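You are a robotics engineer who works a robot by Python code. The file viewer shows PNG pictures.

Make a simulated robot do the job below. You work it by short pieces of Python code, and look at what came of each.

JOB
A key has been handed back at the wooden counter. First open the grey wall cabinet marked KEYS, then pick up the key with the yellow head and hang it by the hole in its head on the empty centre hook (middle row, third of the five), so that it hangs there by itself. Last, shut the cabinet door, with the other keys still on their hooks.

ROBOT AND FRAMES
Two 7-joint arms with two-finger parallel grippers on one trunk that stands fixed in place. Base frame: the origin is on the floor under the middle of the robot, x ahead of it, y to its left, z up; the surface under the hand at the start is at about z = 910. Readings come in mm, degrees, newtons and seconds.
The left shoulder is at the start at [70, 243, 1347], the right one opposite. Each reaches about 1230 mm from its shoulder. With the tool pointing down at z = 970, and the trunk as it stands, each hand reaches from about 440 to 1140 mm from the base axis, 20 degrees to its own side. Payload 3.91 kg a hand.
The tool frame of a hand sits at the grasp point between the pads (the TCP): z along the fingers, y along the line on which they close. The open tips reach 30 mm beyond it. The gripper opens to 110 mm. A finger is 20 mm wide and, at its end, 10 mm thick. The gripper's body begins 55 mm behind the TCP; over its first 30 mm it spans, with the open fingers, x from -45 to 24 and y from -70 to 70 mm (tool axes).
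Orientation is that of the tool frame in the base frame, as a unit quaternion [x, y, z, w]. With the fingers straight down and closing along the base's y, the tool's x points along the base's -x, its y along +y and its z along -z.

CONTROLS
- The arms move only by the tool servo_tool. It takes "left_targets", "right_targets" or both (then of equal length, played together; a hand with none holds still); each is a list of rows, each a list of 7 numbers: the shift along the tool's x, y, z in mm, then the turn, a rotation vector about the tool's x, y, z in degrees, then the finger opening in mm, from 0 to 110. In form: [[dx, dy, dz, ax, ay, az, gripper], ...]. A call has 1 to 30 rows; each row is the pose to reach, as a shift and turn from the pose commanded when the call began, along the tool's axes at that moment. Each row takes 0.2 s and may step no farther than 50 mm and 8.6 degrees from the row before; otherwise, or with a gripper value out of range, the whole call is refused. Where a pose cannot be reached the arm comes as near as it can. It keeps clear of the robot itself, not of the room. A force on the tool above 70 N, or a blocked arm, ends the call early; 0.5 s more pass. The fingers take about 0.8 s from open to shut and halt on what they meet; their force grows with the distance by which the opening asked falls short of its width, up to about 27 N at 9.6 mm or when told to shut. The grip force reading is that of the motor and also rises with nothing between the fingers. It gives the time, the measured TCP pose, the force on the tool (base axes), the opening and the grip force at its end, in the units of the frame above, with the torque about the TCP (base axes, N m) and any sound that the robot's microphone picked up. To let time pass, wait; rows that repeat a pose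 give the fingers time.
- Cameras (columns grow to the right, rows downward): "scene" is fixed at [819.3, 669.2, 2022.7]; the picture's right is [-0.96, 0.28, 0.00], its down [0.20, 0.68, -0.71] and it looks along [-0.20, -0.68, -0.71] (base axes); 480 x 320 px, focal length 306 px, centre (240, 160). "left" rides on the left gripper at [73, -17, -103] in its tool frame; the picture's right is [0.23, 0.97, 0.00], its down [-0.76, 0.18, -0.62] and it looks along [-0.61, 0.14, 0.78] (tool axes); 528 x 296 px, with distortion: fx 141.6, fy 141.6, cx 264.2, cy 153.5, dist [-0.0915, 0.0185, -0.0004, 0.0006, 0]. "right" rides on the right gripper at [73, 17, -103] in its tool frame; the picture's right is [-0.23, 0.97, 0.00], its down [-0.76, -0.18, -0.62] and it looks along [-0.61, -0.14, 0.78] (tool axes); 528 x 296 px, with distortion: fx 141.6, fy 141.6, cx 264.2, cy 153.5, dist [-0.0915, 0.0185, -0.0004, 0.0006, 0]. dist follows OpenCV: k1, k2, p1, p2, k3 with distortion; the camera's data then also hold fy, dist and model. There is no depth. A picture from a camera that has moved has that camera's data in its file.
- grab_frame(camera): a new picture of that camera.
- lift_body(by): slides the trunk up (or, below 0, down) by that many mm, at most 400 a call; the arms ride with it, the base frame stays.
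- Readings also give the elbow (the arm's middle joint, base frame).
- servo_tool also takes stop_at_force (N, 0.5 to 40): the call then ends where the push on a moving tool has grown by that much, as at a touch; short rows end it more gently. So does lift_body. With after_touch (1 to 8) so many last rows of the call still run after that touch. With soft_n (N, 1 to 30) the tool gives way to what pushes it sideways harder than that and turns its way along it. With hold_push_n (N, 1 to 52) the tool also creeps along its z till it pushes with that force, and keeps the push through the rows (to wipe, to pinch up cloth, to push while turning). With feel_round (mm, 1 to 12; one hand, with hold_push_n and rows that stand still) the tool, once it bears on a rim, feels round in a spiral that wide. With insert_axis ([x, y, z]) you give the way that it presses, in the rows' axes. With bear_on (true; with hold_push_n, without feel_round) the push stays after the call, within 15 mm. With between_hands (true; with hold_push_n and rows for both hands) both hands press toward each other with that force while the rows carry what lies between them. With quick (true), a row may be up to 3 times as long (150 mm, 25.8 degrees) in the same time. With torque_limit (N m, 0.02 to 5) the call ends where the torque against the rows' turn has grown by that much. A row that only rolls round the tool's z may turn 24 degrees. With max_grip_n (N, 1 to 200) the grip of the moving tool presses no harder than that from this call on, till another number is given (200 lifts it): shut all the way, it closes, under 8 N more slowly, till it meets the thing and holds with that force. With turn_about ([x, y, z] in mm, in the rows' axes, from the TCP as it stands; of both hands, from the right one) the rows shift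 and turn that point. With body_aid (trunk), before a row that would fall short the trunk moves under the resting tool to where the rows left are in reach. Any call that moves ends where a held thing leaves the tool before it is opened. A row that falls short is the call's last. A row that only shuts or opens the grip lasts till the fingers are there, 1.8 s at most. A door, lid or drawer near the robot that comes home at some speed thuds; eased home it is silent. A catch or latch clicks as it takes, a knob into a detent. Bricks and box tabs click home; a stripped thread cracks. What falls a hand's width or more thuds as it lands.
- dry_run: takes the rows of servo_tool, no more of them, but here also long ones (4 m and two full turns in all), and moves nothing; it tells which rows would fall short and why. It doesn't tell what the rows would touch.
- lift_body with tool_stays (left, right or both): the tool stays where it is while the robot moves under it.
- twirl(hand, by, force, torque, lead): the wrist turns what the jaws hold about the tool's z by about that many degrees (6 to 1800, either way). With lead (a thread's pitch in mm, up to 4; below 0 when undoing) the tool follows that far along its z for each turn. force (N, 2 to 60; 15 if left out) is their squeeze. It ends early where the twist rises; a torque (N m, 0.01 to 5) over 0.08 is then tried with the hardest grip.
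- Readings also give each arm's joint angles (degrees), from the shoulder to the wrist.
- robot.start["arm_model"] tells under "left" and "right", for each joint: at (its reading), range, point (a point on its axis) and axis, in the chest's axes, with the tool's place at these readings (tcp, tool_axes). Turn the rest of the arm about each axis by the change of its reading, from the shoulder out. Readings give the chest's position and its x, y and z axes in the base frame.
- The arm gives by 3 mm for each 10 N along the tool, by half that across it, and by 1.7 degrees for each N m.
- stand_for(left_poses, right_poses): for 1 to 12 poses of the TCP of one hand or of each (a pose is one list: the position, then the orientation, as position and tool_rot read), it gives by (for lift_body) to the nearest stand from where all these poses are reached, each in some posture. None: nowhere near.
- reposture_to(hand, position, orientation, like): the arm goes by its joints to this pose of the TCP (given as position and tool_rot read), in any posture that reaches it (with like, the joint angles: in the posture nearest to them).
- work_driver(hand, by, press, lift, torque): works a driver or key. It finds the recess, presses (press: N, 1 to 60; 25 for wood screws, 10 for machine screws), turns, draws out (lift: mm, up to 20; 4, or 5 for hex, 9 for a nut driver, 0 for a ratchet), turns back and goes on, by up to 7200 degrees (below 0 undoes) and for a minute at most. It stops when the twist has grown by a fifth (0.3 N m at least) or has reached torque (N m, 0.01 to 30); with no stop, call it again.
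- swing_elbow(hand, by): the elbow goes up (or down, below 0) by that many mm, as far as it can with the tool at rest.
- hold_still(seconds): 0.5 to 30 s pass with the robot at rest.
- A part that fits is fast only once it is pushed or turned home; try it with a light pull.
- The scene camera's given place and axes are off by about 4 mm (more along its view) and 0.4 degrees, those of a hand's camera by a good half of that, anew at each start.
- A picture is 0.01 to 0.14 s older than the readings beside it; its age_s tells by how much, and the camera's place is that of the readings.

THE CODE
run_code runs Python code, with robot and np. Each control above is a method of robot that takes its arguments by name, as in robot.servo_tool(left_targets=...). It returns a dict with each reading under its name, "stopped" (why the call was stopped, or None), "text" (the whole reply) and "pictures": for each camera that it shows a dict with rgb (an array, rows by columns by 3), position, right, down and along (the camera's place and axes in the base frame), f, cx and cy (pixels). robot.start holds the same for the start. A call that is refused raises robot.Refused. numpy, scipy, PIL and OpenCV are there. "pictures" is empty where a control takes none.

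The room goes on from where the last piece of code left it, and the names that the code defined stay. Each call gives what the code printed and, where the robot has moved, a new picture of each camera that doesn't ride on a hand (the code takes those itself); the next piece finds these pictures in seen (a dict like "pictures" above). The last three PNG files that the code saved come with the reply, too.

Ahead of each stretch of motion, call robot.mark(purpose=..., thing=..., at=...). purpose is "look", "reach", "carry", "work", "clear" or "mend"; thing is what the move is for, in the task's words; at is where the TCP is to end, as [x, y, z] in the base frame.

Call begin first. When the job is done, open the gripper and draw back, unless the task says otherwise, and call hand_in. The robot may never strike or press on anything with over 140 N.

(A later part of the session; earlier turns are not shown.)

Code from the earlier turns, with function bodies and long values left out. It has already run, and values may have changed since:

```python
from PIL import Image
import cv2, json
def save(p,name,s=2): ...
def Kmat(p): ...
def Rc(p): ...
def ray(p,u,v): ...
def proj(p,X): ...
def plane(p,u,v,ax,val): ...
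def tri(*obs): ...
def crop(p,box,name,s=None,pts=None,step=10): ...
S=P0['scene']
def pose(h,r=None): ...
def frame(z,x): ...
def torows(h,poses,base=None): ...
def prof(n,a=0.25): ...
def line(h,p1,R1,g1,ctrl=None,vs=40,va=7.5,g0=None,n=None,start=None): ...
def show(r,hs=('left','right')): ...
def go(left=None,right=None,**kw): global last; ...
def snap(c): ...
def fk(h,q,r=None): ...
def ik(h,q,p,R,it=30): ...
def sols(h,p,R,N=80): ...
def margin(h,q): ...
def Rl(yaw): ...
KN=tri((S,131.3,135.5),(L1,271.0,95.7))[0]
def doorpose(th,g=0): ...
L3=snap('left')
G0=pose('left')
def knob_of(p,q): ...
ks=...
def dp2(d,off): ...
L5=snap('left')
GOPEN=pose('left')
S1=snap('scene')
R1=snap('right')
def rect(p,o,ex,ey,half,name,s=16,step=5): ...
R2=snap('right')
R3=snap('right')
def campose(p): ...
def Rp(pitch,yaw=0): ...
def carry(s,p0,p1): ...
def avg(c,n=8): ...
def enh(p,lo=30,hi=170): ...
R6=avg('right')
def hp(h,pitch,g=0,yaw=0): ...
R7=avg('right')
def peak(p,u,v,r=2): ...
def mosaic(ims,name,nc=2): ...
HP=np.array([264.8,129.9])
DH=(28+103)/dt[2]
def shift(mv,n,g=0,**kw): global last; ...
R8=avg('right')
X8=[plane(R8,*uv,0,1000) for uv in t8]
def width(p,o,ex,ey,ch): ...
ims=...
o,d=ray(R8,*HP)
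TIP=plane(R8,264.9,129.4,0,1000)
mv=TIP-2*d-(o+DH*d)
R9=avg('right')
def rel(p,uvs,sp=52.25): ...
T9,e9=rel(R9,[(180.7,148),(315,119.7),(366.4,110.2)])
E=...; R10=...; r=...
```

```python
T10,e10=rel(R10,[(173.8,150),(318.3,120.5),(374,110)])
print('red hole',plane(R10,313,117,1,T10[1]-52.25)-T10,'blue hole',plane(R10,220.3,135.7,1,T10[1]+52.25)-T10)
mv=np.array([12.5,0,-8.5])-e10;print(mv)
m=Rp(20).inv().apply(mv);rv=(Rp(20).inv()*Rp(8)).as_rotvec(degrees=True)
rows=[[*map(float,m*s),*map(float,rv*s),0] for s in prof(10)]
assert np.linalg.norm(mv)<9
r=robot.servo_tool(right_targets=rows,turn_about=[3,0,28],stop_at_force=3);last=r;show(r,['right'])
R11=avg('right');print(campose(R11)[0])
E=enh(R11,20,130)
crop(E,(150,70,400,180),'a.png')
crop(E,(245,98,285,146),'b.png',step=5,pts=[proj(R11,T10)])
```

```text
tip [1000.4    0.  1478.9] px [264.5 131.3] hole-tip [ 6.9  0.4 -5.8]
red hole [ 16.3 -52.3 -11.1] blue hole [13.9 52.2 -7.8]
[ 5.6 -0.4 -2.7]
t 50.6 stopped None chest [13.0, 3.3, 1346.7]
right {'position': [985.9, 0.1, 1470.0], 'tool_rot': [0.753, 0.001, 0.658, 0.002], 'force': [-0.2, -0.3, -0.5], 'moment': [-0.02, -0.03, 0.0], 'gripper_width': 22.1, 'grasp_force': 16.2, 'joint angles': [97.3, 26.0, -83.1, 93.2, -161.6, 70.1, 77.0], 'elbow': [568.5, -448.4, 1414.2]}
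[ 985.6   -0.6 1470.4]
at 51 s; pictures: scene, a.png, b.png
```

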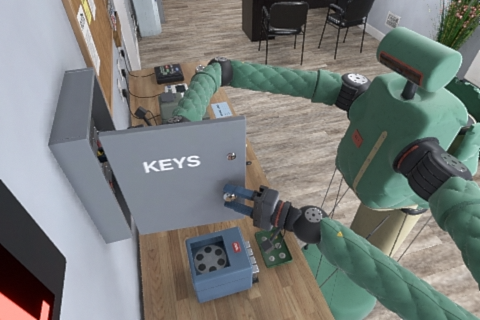

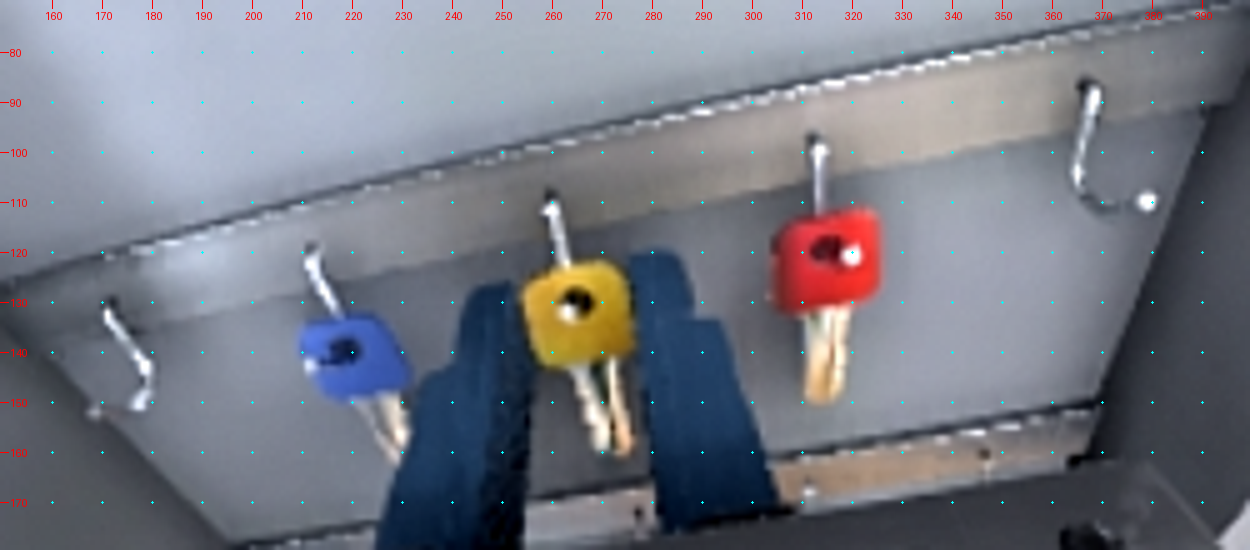

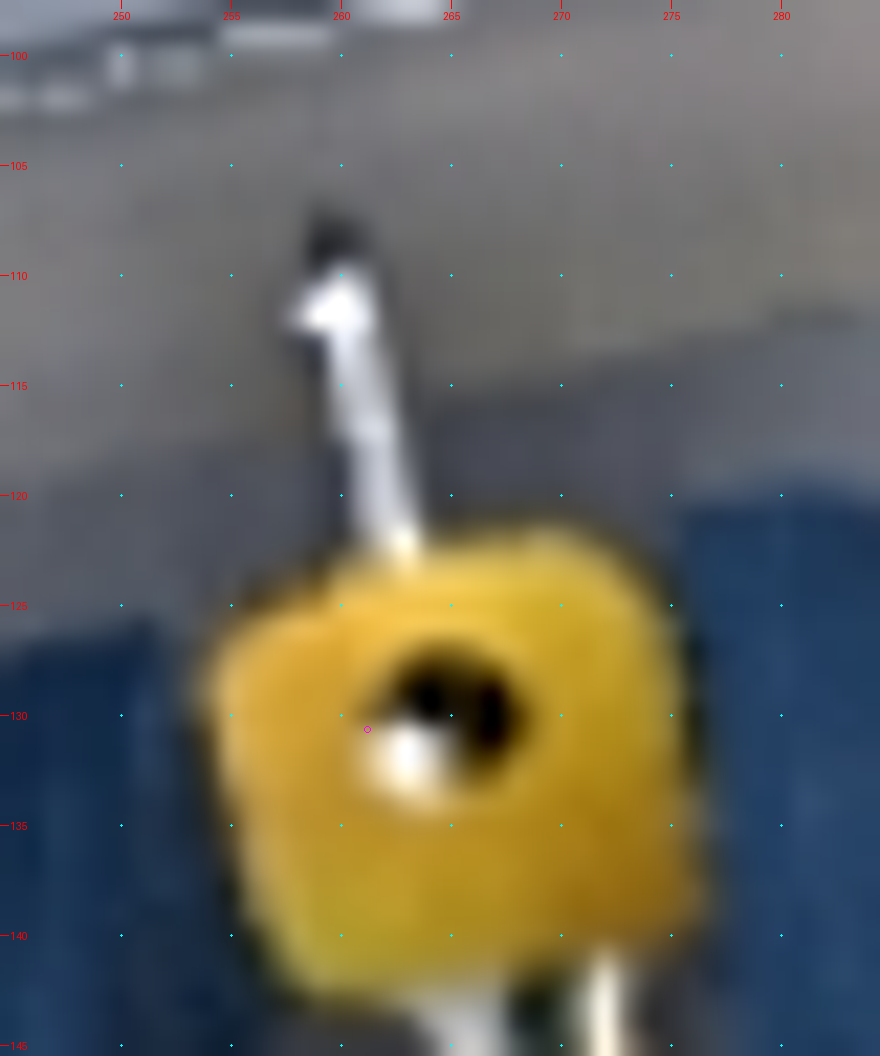

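```python
robot.mark(purpose="clear",thing="key with the yellow head",at=[880,0,1475])
r=robot.servo_tool(right_targets=[[0,0,0,0,0,0,35]]);last=r;show(r,['right'])
R12=avg('right',3);crop(enh(R12,20,130),(190,85,340,175),'a.png',s=6)
assert r['right_gripper_width']>30
r=go(right=line('right',[880,0,1475],Rp(8),35,vs=18));print(r['text'])
R13=avg('right');crop(enh(R13,20,150),(140,0,400,190),'b.png')
```

```text
t 51.4 stopped None chest [12.9, 3.3, 1346.7]
right {'position': [986.0, -0.1, 1470.2], 'tool_rot': [0.753, 0.001, 0.658, 0.002], 'force': [0.0, -0.2, -0.3], 'mean force': [0.02, 0.01, -0.11], 'moment': [0.0, -0.01, 0.02], 'gripper_width': 35.0, 'grasp_force': 0.1, 'joint angles': [97.3, 26.0, -83.1, 93.2, -161.5, 70.1, 76.9], 'elbow': [565.6, -447.4, 1416.7]}
clock: 53.4
left_position: [698.1, 208.1, 1422.2]
left_tool_rot: [0.639, 0.302, 0.298, 0.641]
left_force: [0.0, 0.2, 0.8]
left_moment: [0.03, -0.05, 0.03]
left_gripper_width: 50.4
left_grasp_force: 0.0
left_joint angles: [109.4, 71.7, -100.7, 133.0, 12.8, -21.2, -3.6]
left_elbow: [265.7, 743.6, 1410.0]
right_position: [881.6, 0.7, 1474.2]
right_tool_rot: [0.755, -0.002, 0.656, -0.001]
right_force: [0.5, 0.3, 0.0]
right_moment: [0.0, 0.01, -0.01]
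right_gripper_width: 35.0
right_grasp_force: 0.2
right_joint angles: [98.2, 29.8, -82.1, 107.7, -160.2, 80.7, 79.9]
right_elbow: [550.3, -476.1, 1421.1]
right joints allow a turn about the tool's z of: [100.0, -300.0]
trunk travel left (down, up): [-792.0, 148.0]
chest position: [12.3, 2.7, 1346.3]
chest axes: [[1.0, 0.0, -0.0089], [0.0, 1.0, -0.0024], [0.0089, 0.0024, 1.0]]
at 53 s; pictures: scene, a.png, b.png
```

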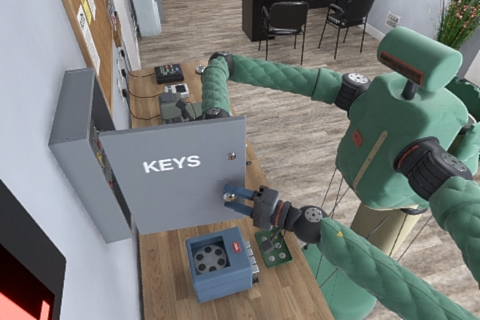

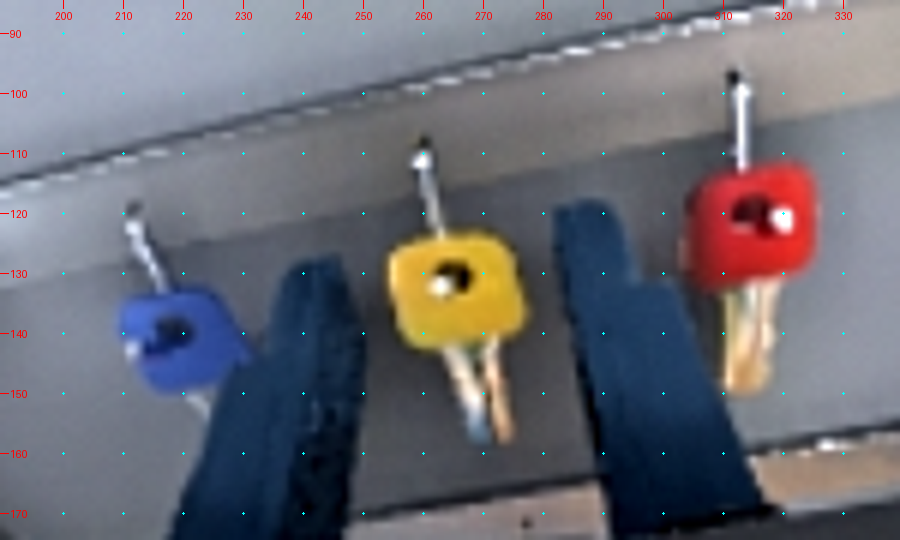

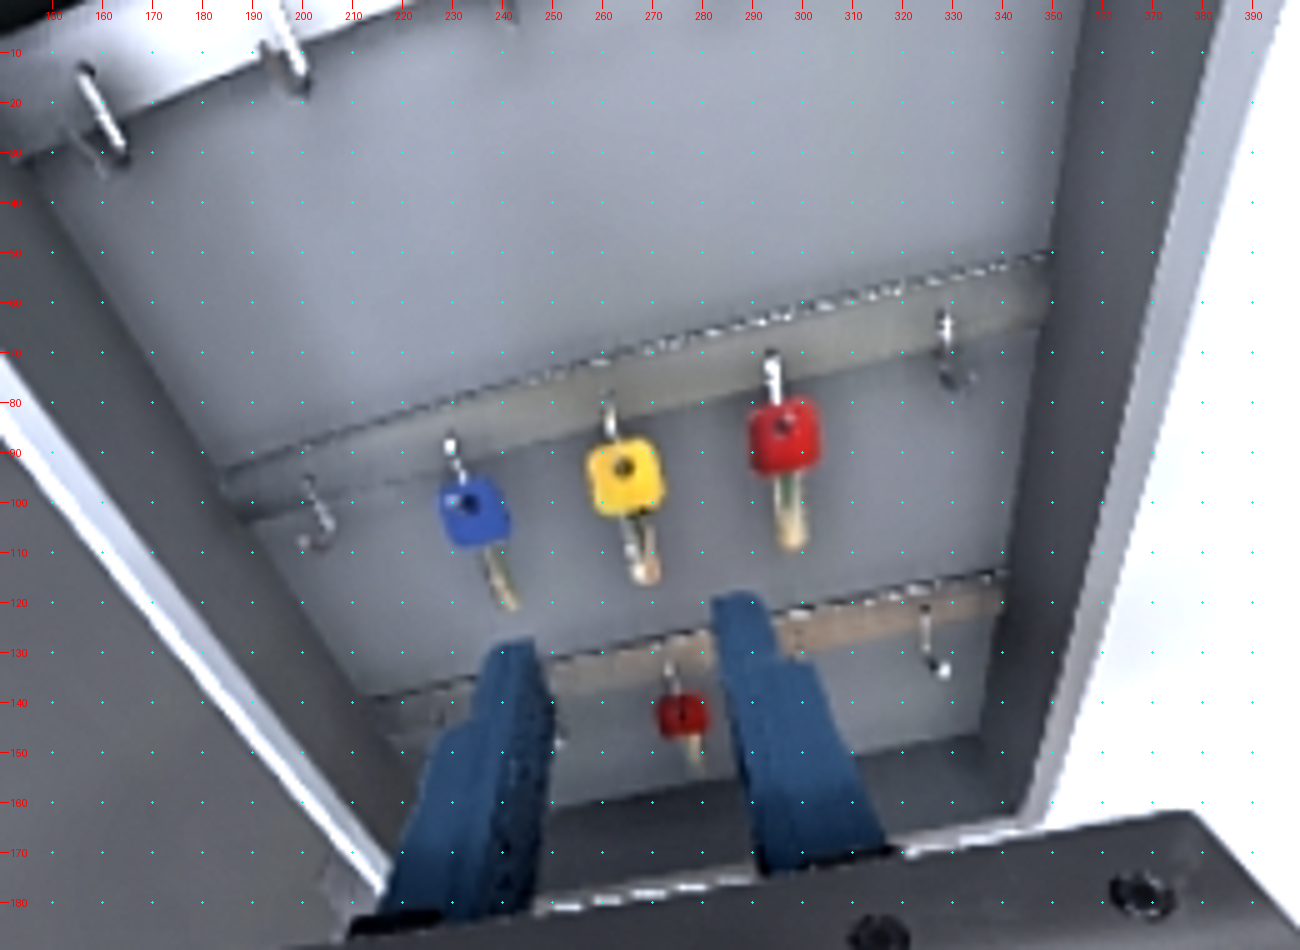

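```python
pth=line('right',[720,-340,1470],Rp(18,22),110,g0=35,ctrl=[[760,-80,1475]],vs=40)
t=robot.dry_run(right_targets=torows('right',pth))['text'];print(len(pth),t)
assert 'every row' in t
robot.mark(purpose="clear",thing="cabinet door's sweep",at=[720,-340,1470])
r=go(right=pth);show(r)
L6=snap('left');crop(L5,(215,95,315,175),'a.png',s=6,pts=proj(L3,[KN]));crop(L6,(215,95,315,175),'b.png',s=6,pts=proj(L3,[KN]))
mosaic([Image.open('a.png'),Image.open('b.png')],'c.png')
import os;os.remove('a.png');os.remove('b.png')
R14=avg('right',4);save(R14,'right.png',3)
```

```text
15 every row is in reach
t 57.6 stopped None chest [9.1, 0.7, 1347.1]
left {'position': [697.8, 207.7, 1422.9], 'tool_rot': [0.639, 0.302, 0.298, 0.641], 'force': [-0.1, -0.4, 0.1], 'moment': [0.06, 0.04, 0.01], 'gripper_width': 50.4, 'grasp_force': 0.0, 'joint angles': [109.2, 71.8, -100.7, 132.7, 12.8, -20.8, -3.6], 'elbow': [263.0, 744.2, 1408.1]}
right {'position': [718.4, -339.0, 1470.7], 'tool_rot': [0.794, 0.153, 0.578, -0.11], 'force': [0.7, 0.4, -0.4], 'moment': [0.01, 0.0, 0.02], 'gripper_width': 109.2, 'grasp_force': 0.2, 'joint angles': [99.5, 77.1, -76.5, 127.0, -117.3, 45.8, 43.2], 'elbow': [222.6, -762.3, 1382.5]}
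at 58 s; pictures: scene, c.png, right.png
```

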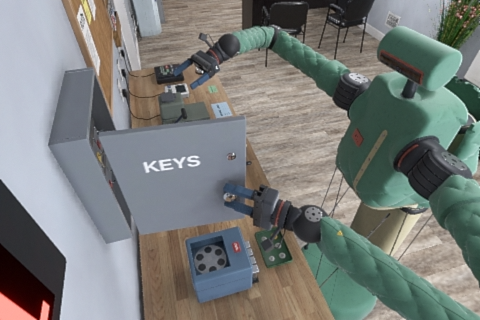

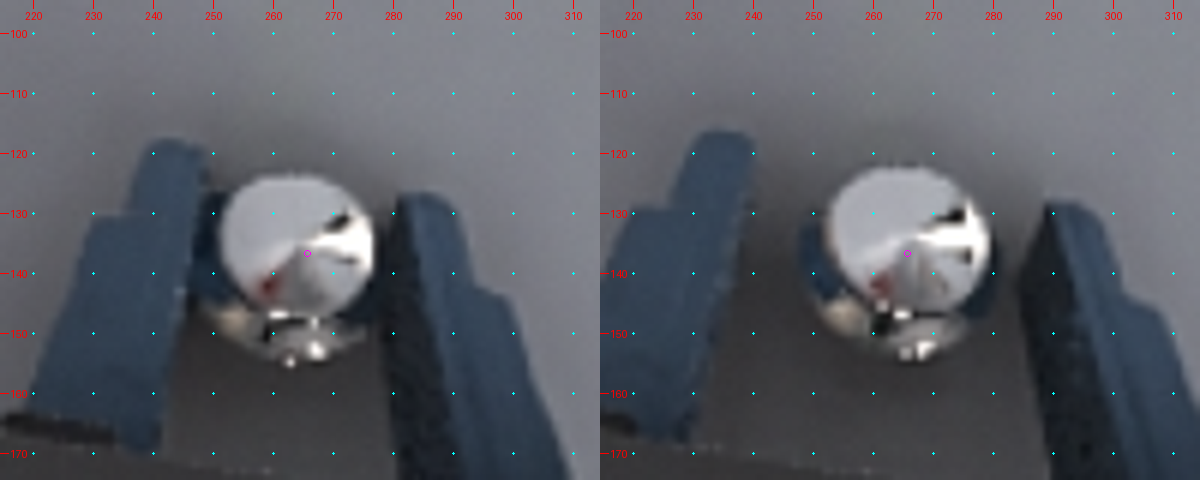

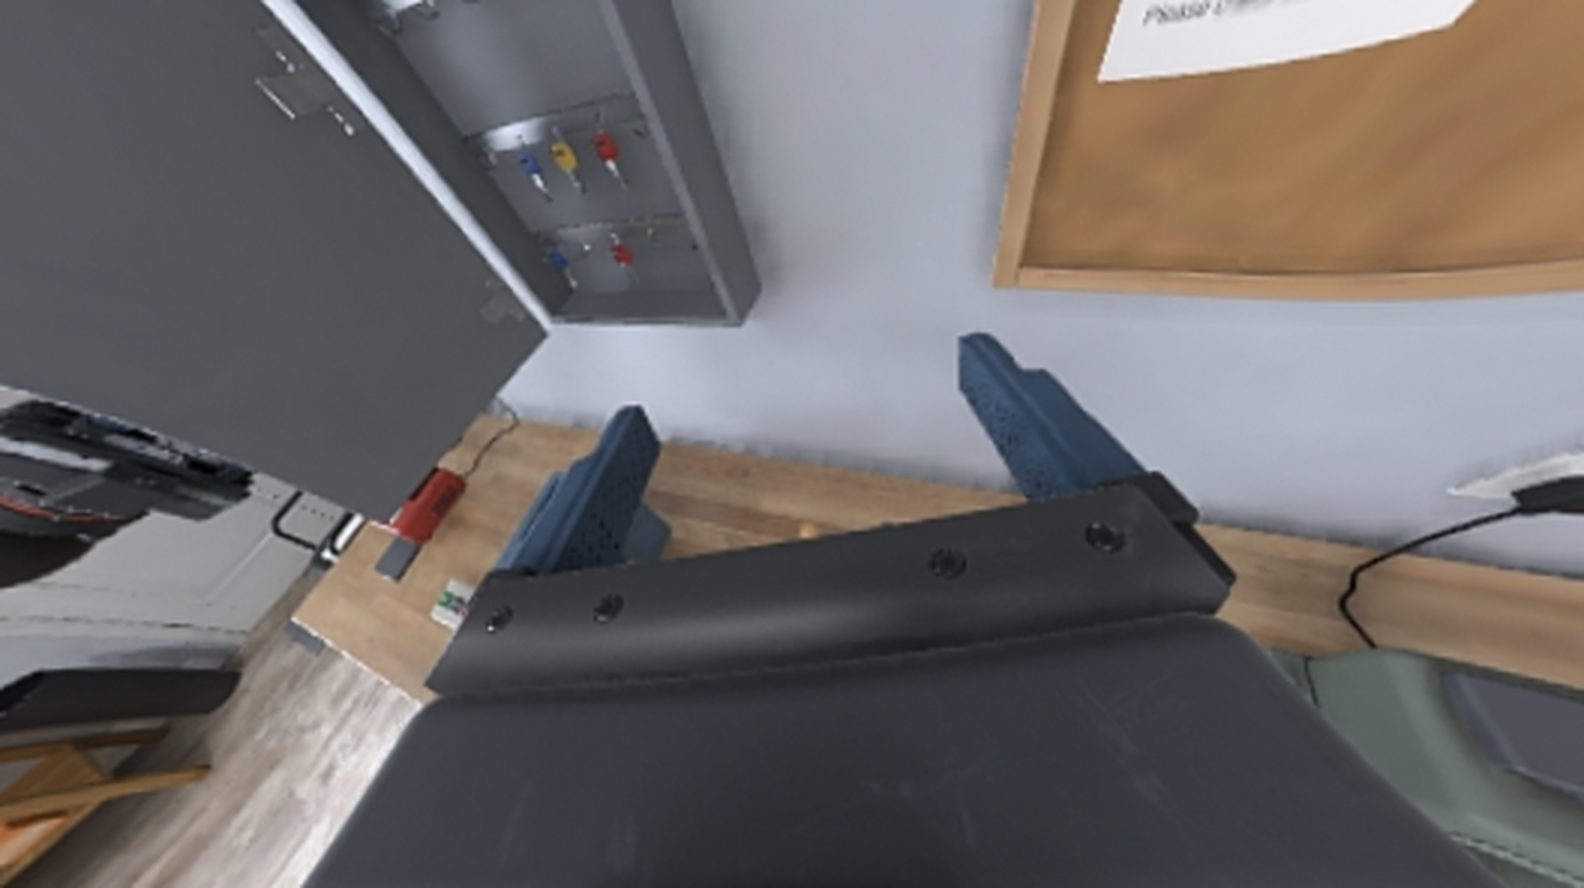

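```python
ks4=np.vstack([ks,knob_of(GOPEN[0],GOPEN[1].as_quat())-[0.7,0.5,0]])
A=np.c_[2*ks4[:,:2],np.ones(4)];c=np.linalg.lstsq(A,(ks4[:,:2]**2).sum(1),rcond=None)[0];rad=np.sqrt(c[2]+c[0]**2+c[1]**2)
ang=np.degrees(np.unwrap(np.arctan2(ks4[:,1]-c[1],ks4[:,0]-c[0])));print(c[:2],rad,np.linalg.norm(ks4[:,:2]-c[:2],axis=1)-rad,ang)
def dc(f):
    a=np.radians(ang[0]+(ang[3]-ang[0])*f);R=Rl(-10-30*f)
    return (np.array([c[0]+rad*np.cos(a),c[1]+rad*np.sin(a),1423.3])-R.apply([0,0,18]),R,0)
pth=[dc(1-s*0.97) for s in prof(22)]
t=robot.dry_run(left_targets=torows('left',pth))['text'];print(t);assert 'every row' in t
robot.mark(purpose="work",thing="cabinet door",at=G0[0].tolist())
r=robot.servo_tool(left_targets=[[0,0.7,0,0,0,0,0]]);last=r;show(r,['left'])
assert 28<r['left_gripper_width']<37
r=go(left=pth);print(r['text']);print(pth[-1][0])
L7=snap('left');crop(L7,(200,70,340,180),'a.png',s=6)
```

```text
[957.5 145.4] 249.84607976770187 [-0.2  0.5 -0.6  0.3] [ -94.9 -125.4 -163.4 -191.9]
every row is in reach
t 58.8 stopped None chest [8.8, 0.7, 1347.0]
left {'position': [697.9, 207.6, 1424.5], 'tool_rot': [0.639, 0.301, 0.299, 0.641], 'force': [-1.0, 0.4, -0.1], 'moment': [-0.26, -0.27, 0.0], 'gripper_width': 33.5, 'grasp_force': 27.0, 'joint angles': [109.5, 71.7, -100.8, 132.6, 13.1, -20.8, -3.8], 'elbow': [265.2, 745.5, 1408.2]}
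clock: 63.5
left_position: [907.6, -102.4, 1424.3]
left_tool_rot: [0.544, 0.451, 0.453, 0.543]
left_force: [2.2, 0.5, 5.5]
left_moment: [-0.04, -0.15, 0.2]
left_gripper_width: 33.5
left_grasp_force: 27.2
left_joint angles: [103.1, 22.9, -96.6, 102.2, 9.2, -67.8, 4.5]
left_elbow: [569.7, 419.1, 1457.6]
right_position: [717.8, -341.7, 1472.0]
right_tool_rot: [0.794, 0.152, 0.578, -0.11]
right_force: [0.6, -1.0, -0.6]
right_moment: [-0.03, -0.04, 0.01]
right_gripper_width: 109.2
right_grasp_force: 0.1
right_joint angles: [99.7, 77.0, -76.3, 127.5, -117.5, 46.3, 43.5]
right_elbow: [224.2, -760.9, 1383.0]
left joints allow a turn about the tool's z of: [230.0, -230.0]
trunk travel left (down, up): [-792.0, 148.0]
chest position: [11.1, -3.8, 1346.0]
chest axes: [[1.0, 0.0001, -0.0088], [0.0, 1.0, 0.0032], [0.0088, -0.0032, 1.0]]
[ 905.7  -98.7 1423.3]
at 64 s; pictures: scene, a.png
```

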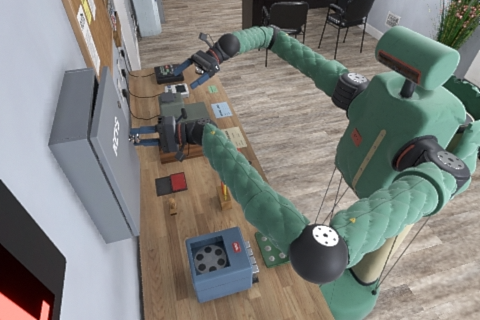

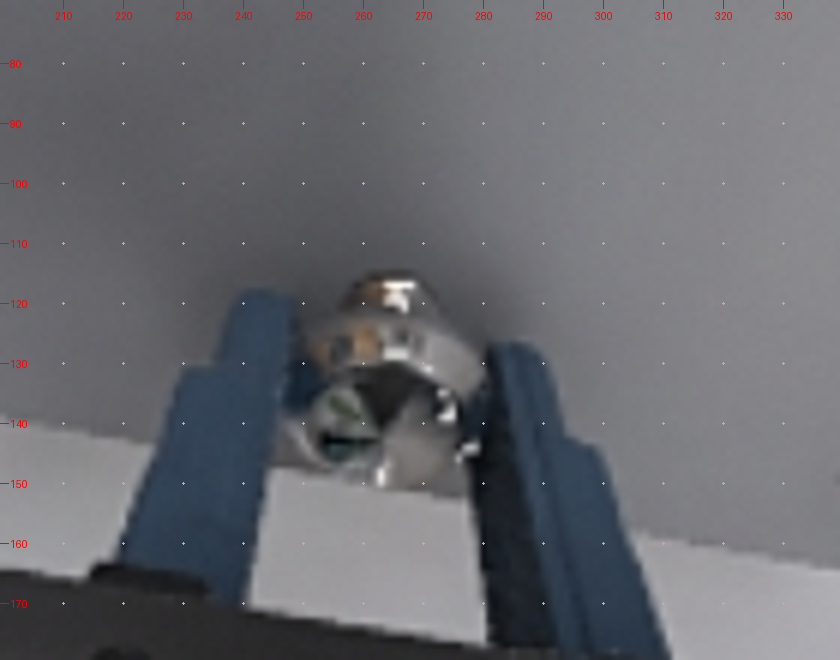

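```python
m=pose('left')[1].inv().apply([18,-1.8,0.8])
r=robot.servo_tool(left_targets=[[*map(float,m*i/10),0,0,0,0] for i in range(1,11)],stop_at_force=12);last=r;print(r['text'])
S2=avg('scene',4)
crop(S,(60,55,160,245),'a.png',s=5);crop(S2,(60,55,160,245),'b.png',s=5);mosaic([Image.open('a.png'),Image.open('b.png')],'c.png');os.remove('a.png');os.remove('b.png')
```

```text
clock: 65.8
left_position: [921.3, -102.8, 1424.7]
left_tool_rot: [0.545, 0.451, 0.451, 0.544]
left_force: [-5.2, -2.0, 1.7]
left_moment: [-0.08, -0.25, 0.05]
left_gripper_width: 33.5
left_grasp_force: 27.2
left_joint angles: [103.0, 22.3, -97.0, 100.0, 9.2, -65.8, 4.6]
left_elbow: [571.6, 415.3, 1459.6]
right_position: [715.8, -340.9, 1471.6]
right_tool_rot: [0.794, 0.152, 0.579, -0.109]
right_force: [0.3, 0.3, -0.3]
right_moment: [0.0, 0.01, 0.02]
right_gripper_width: 109.2
right_grasp_force: 0.1
right_joint angles: [99.7, 76.9, -76.3, 127.4, -117.5, 46.4, 43.5]
right_elbow: [223.6, -761.6, 1380.6]
left joints allow a turn about the tool's z of: [230.0, -230.0]
trunk travel left (down, up): [-792.0, 148.0]
chest position: [10.5, -4.9, 1345.9]
chest axes: [[1.0, 0.0001, -0.0076], [-0.0001, 1.0, 0.0034], [0.0076, -0.0034, 1.0]]
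heard: click
at 66 s; pictures: scene, c.png
```

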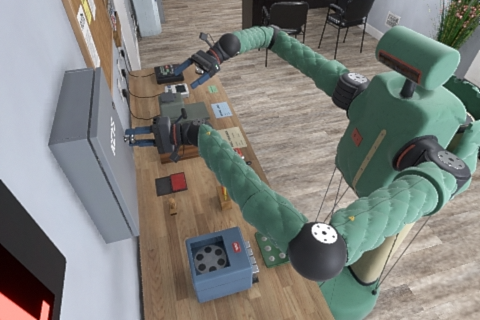

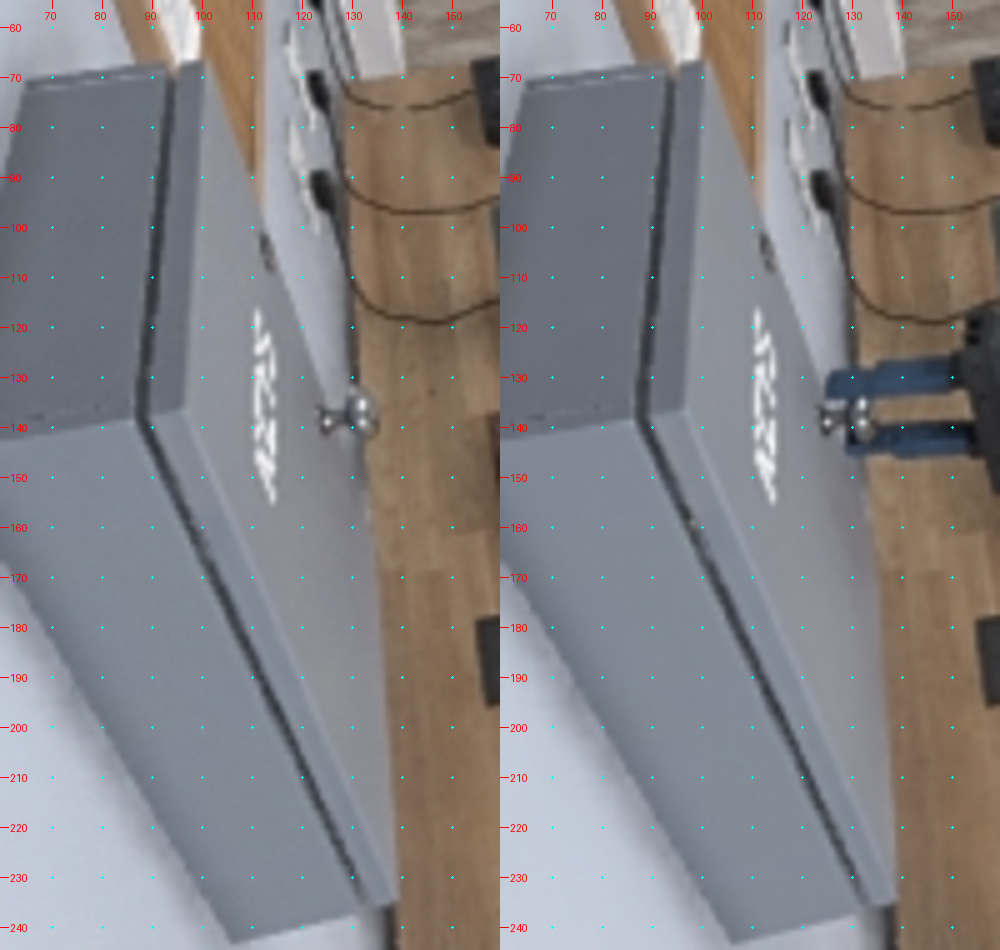

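```python
robot.mark(purpose="clear",thing="cabinet door",at=[770,-50,1424])
r=robot.servo_tool(left_targets=[[0,0,0,0,0,0,60]]);last=r;print(r['left_gripper_width'],'heard' in r['text'])
assert r['left_gripper_width']>48
p,R=pose('left')
r=go(left=line('left',[770,-50,1424],Rl(-14),110,g0=60,ctrl=[p-R.apply([0,0,80])],vs=26));print(r['text'])
S3=avg('scene',4);save(S3,'a.png',3)
df=np.abs(cv2.GaussianBlur(S3['f32'],(0,0),1)-cv2.GaussianBlur(S['rgb'].astype(np.float32),(0,0),1)).max(2)
Image.fromarray(np.clip(df*5,0,255).astype(np.uint8)).resize((960,640)).save('b.png')
save(snap('left'),'c.png',2)
```

```text
60.3 False
clock: 70.7
left_position: [772.7, -50.0, 1423.0]
left_tool_rot: [0.555, 0.436, 0.437, 0.557]
left_force: [0.5, -0.5, 0.2]
left_moment: [0.01, 0.01, -0.01]
left_gripper_width: 109.9
left_grasp_force: 0.0
left_joint angles: [105.0, 31.8, -96.3, 122.4, 9.7, -75.6, 5.7]
left_elbow: [536.8, 494.2, 1466.4]
right_position: [717.7, -341.1, 1470.8]
right_tool_rot: [0.794, 0.153, 0.578, -0.11]
right_force: [-0.6, 0.0, -0.5]
right_moment: [-0.02, 0.02, 0.02]
right_gripper_width: 109.2
right_grasp_force: 0.0
right_joint angles: [99.6, 77.0, -76.3, 127.4, -117.5, 46.2, 43.5]
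right_elbow: [223.5, -760.4, 1380.4]
left joints allow a turn about the tool's z of: [230.0, -250.0]
trunk travel left (down, up): [-791.0, 149.0]
chest position: [11.9, -3.5, 1346.2]
chest axes: [[1.0, 0.0001, -0.0082], [-0.0001, 1.0, 0.0027], [0.0082, -0.0027, 1.0]]
at 71 s; pictures: scene, a.png, b.png, c.png
```

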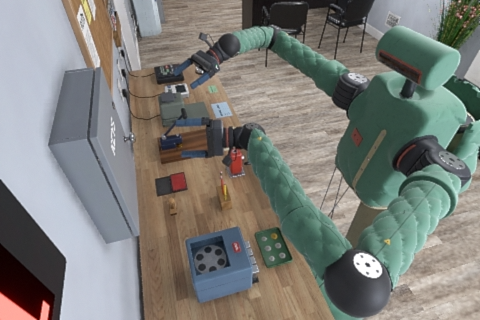

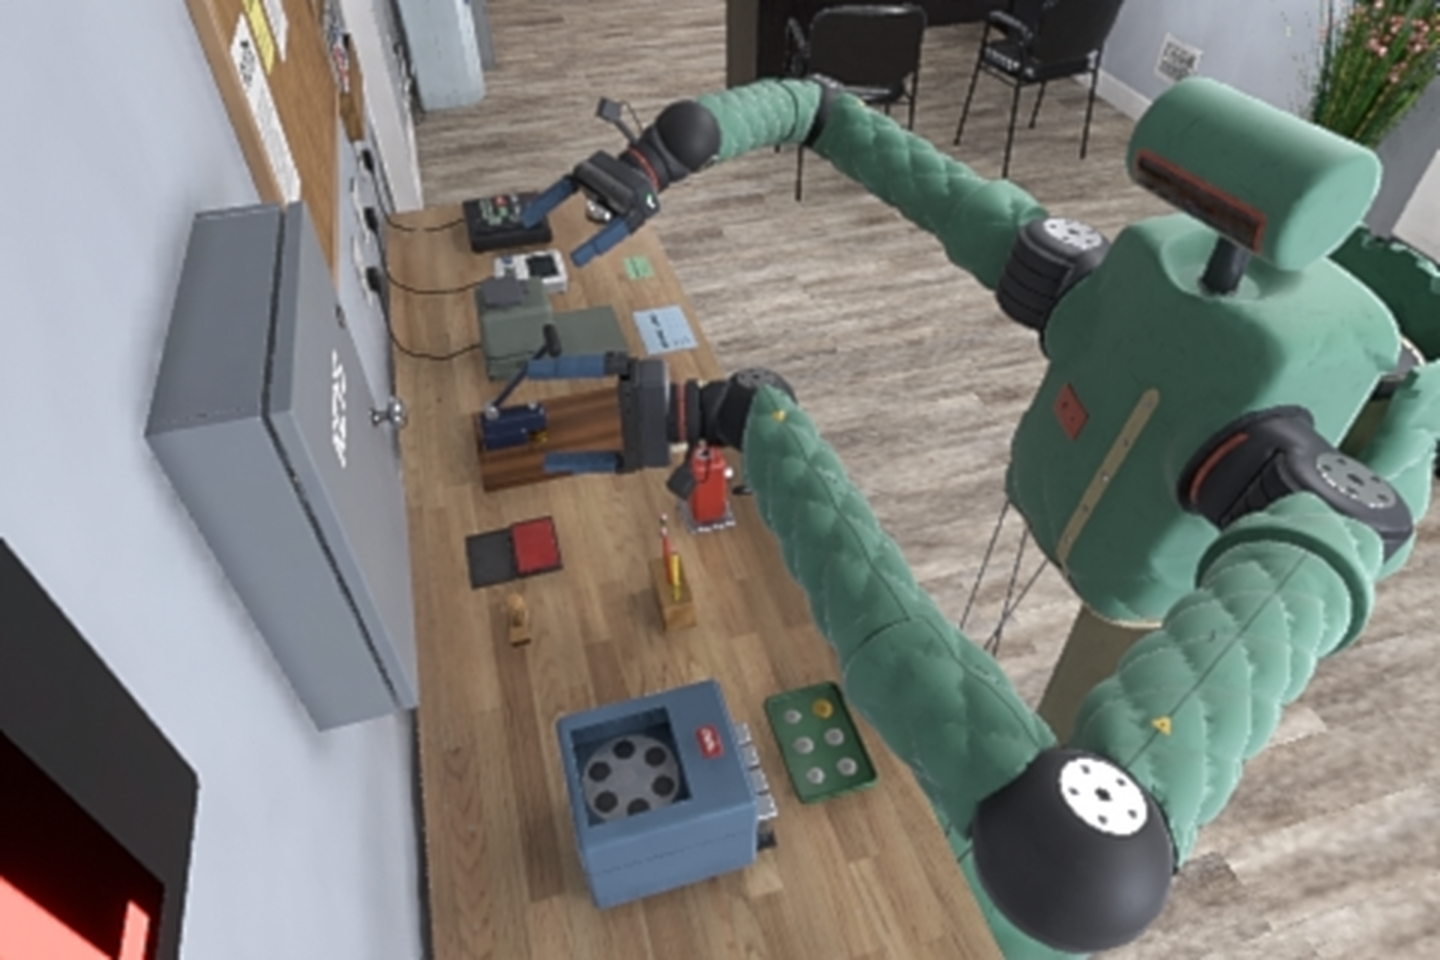

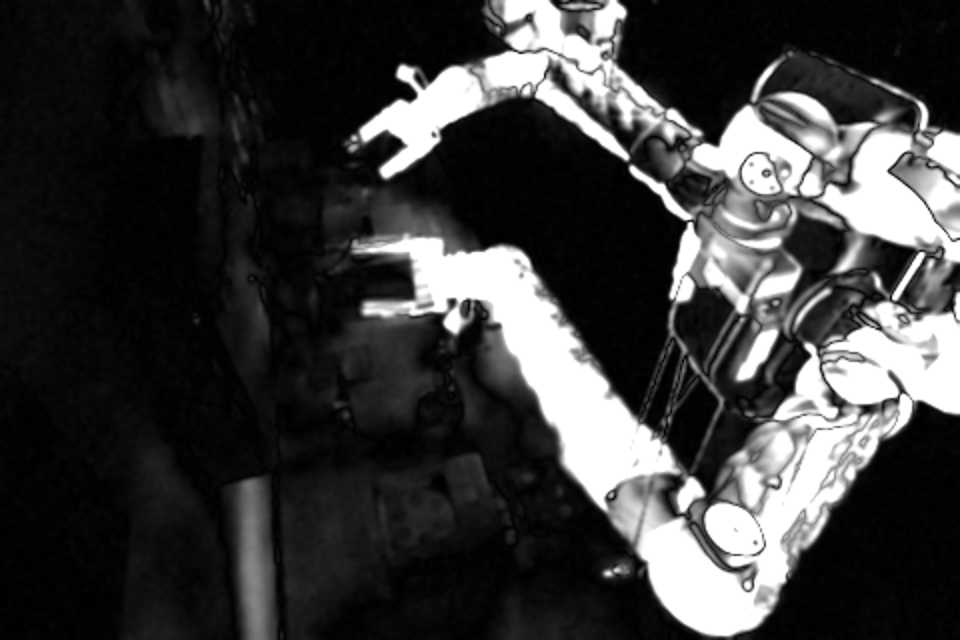

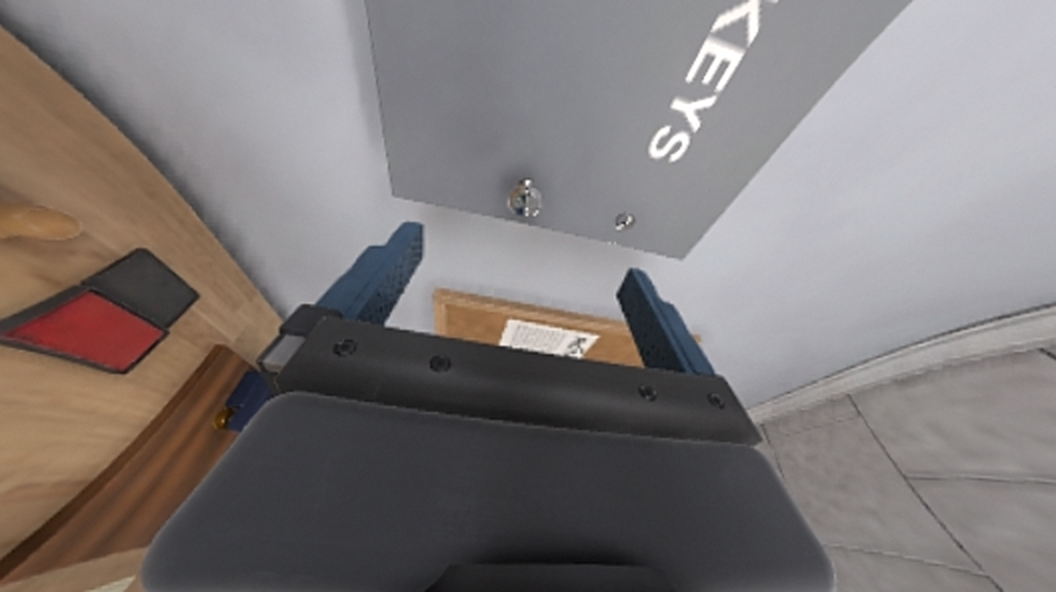

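Request:
hand_in()

```text
Handed in.
```

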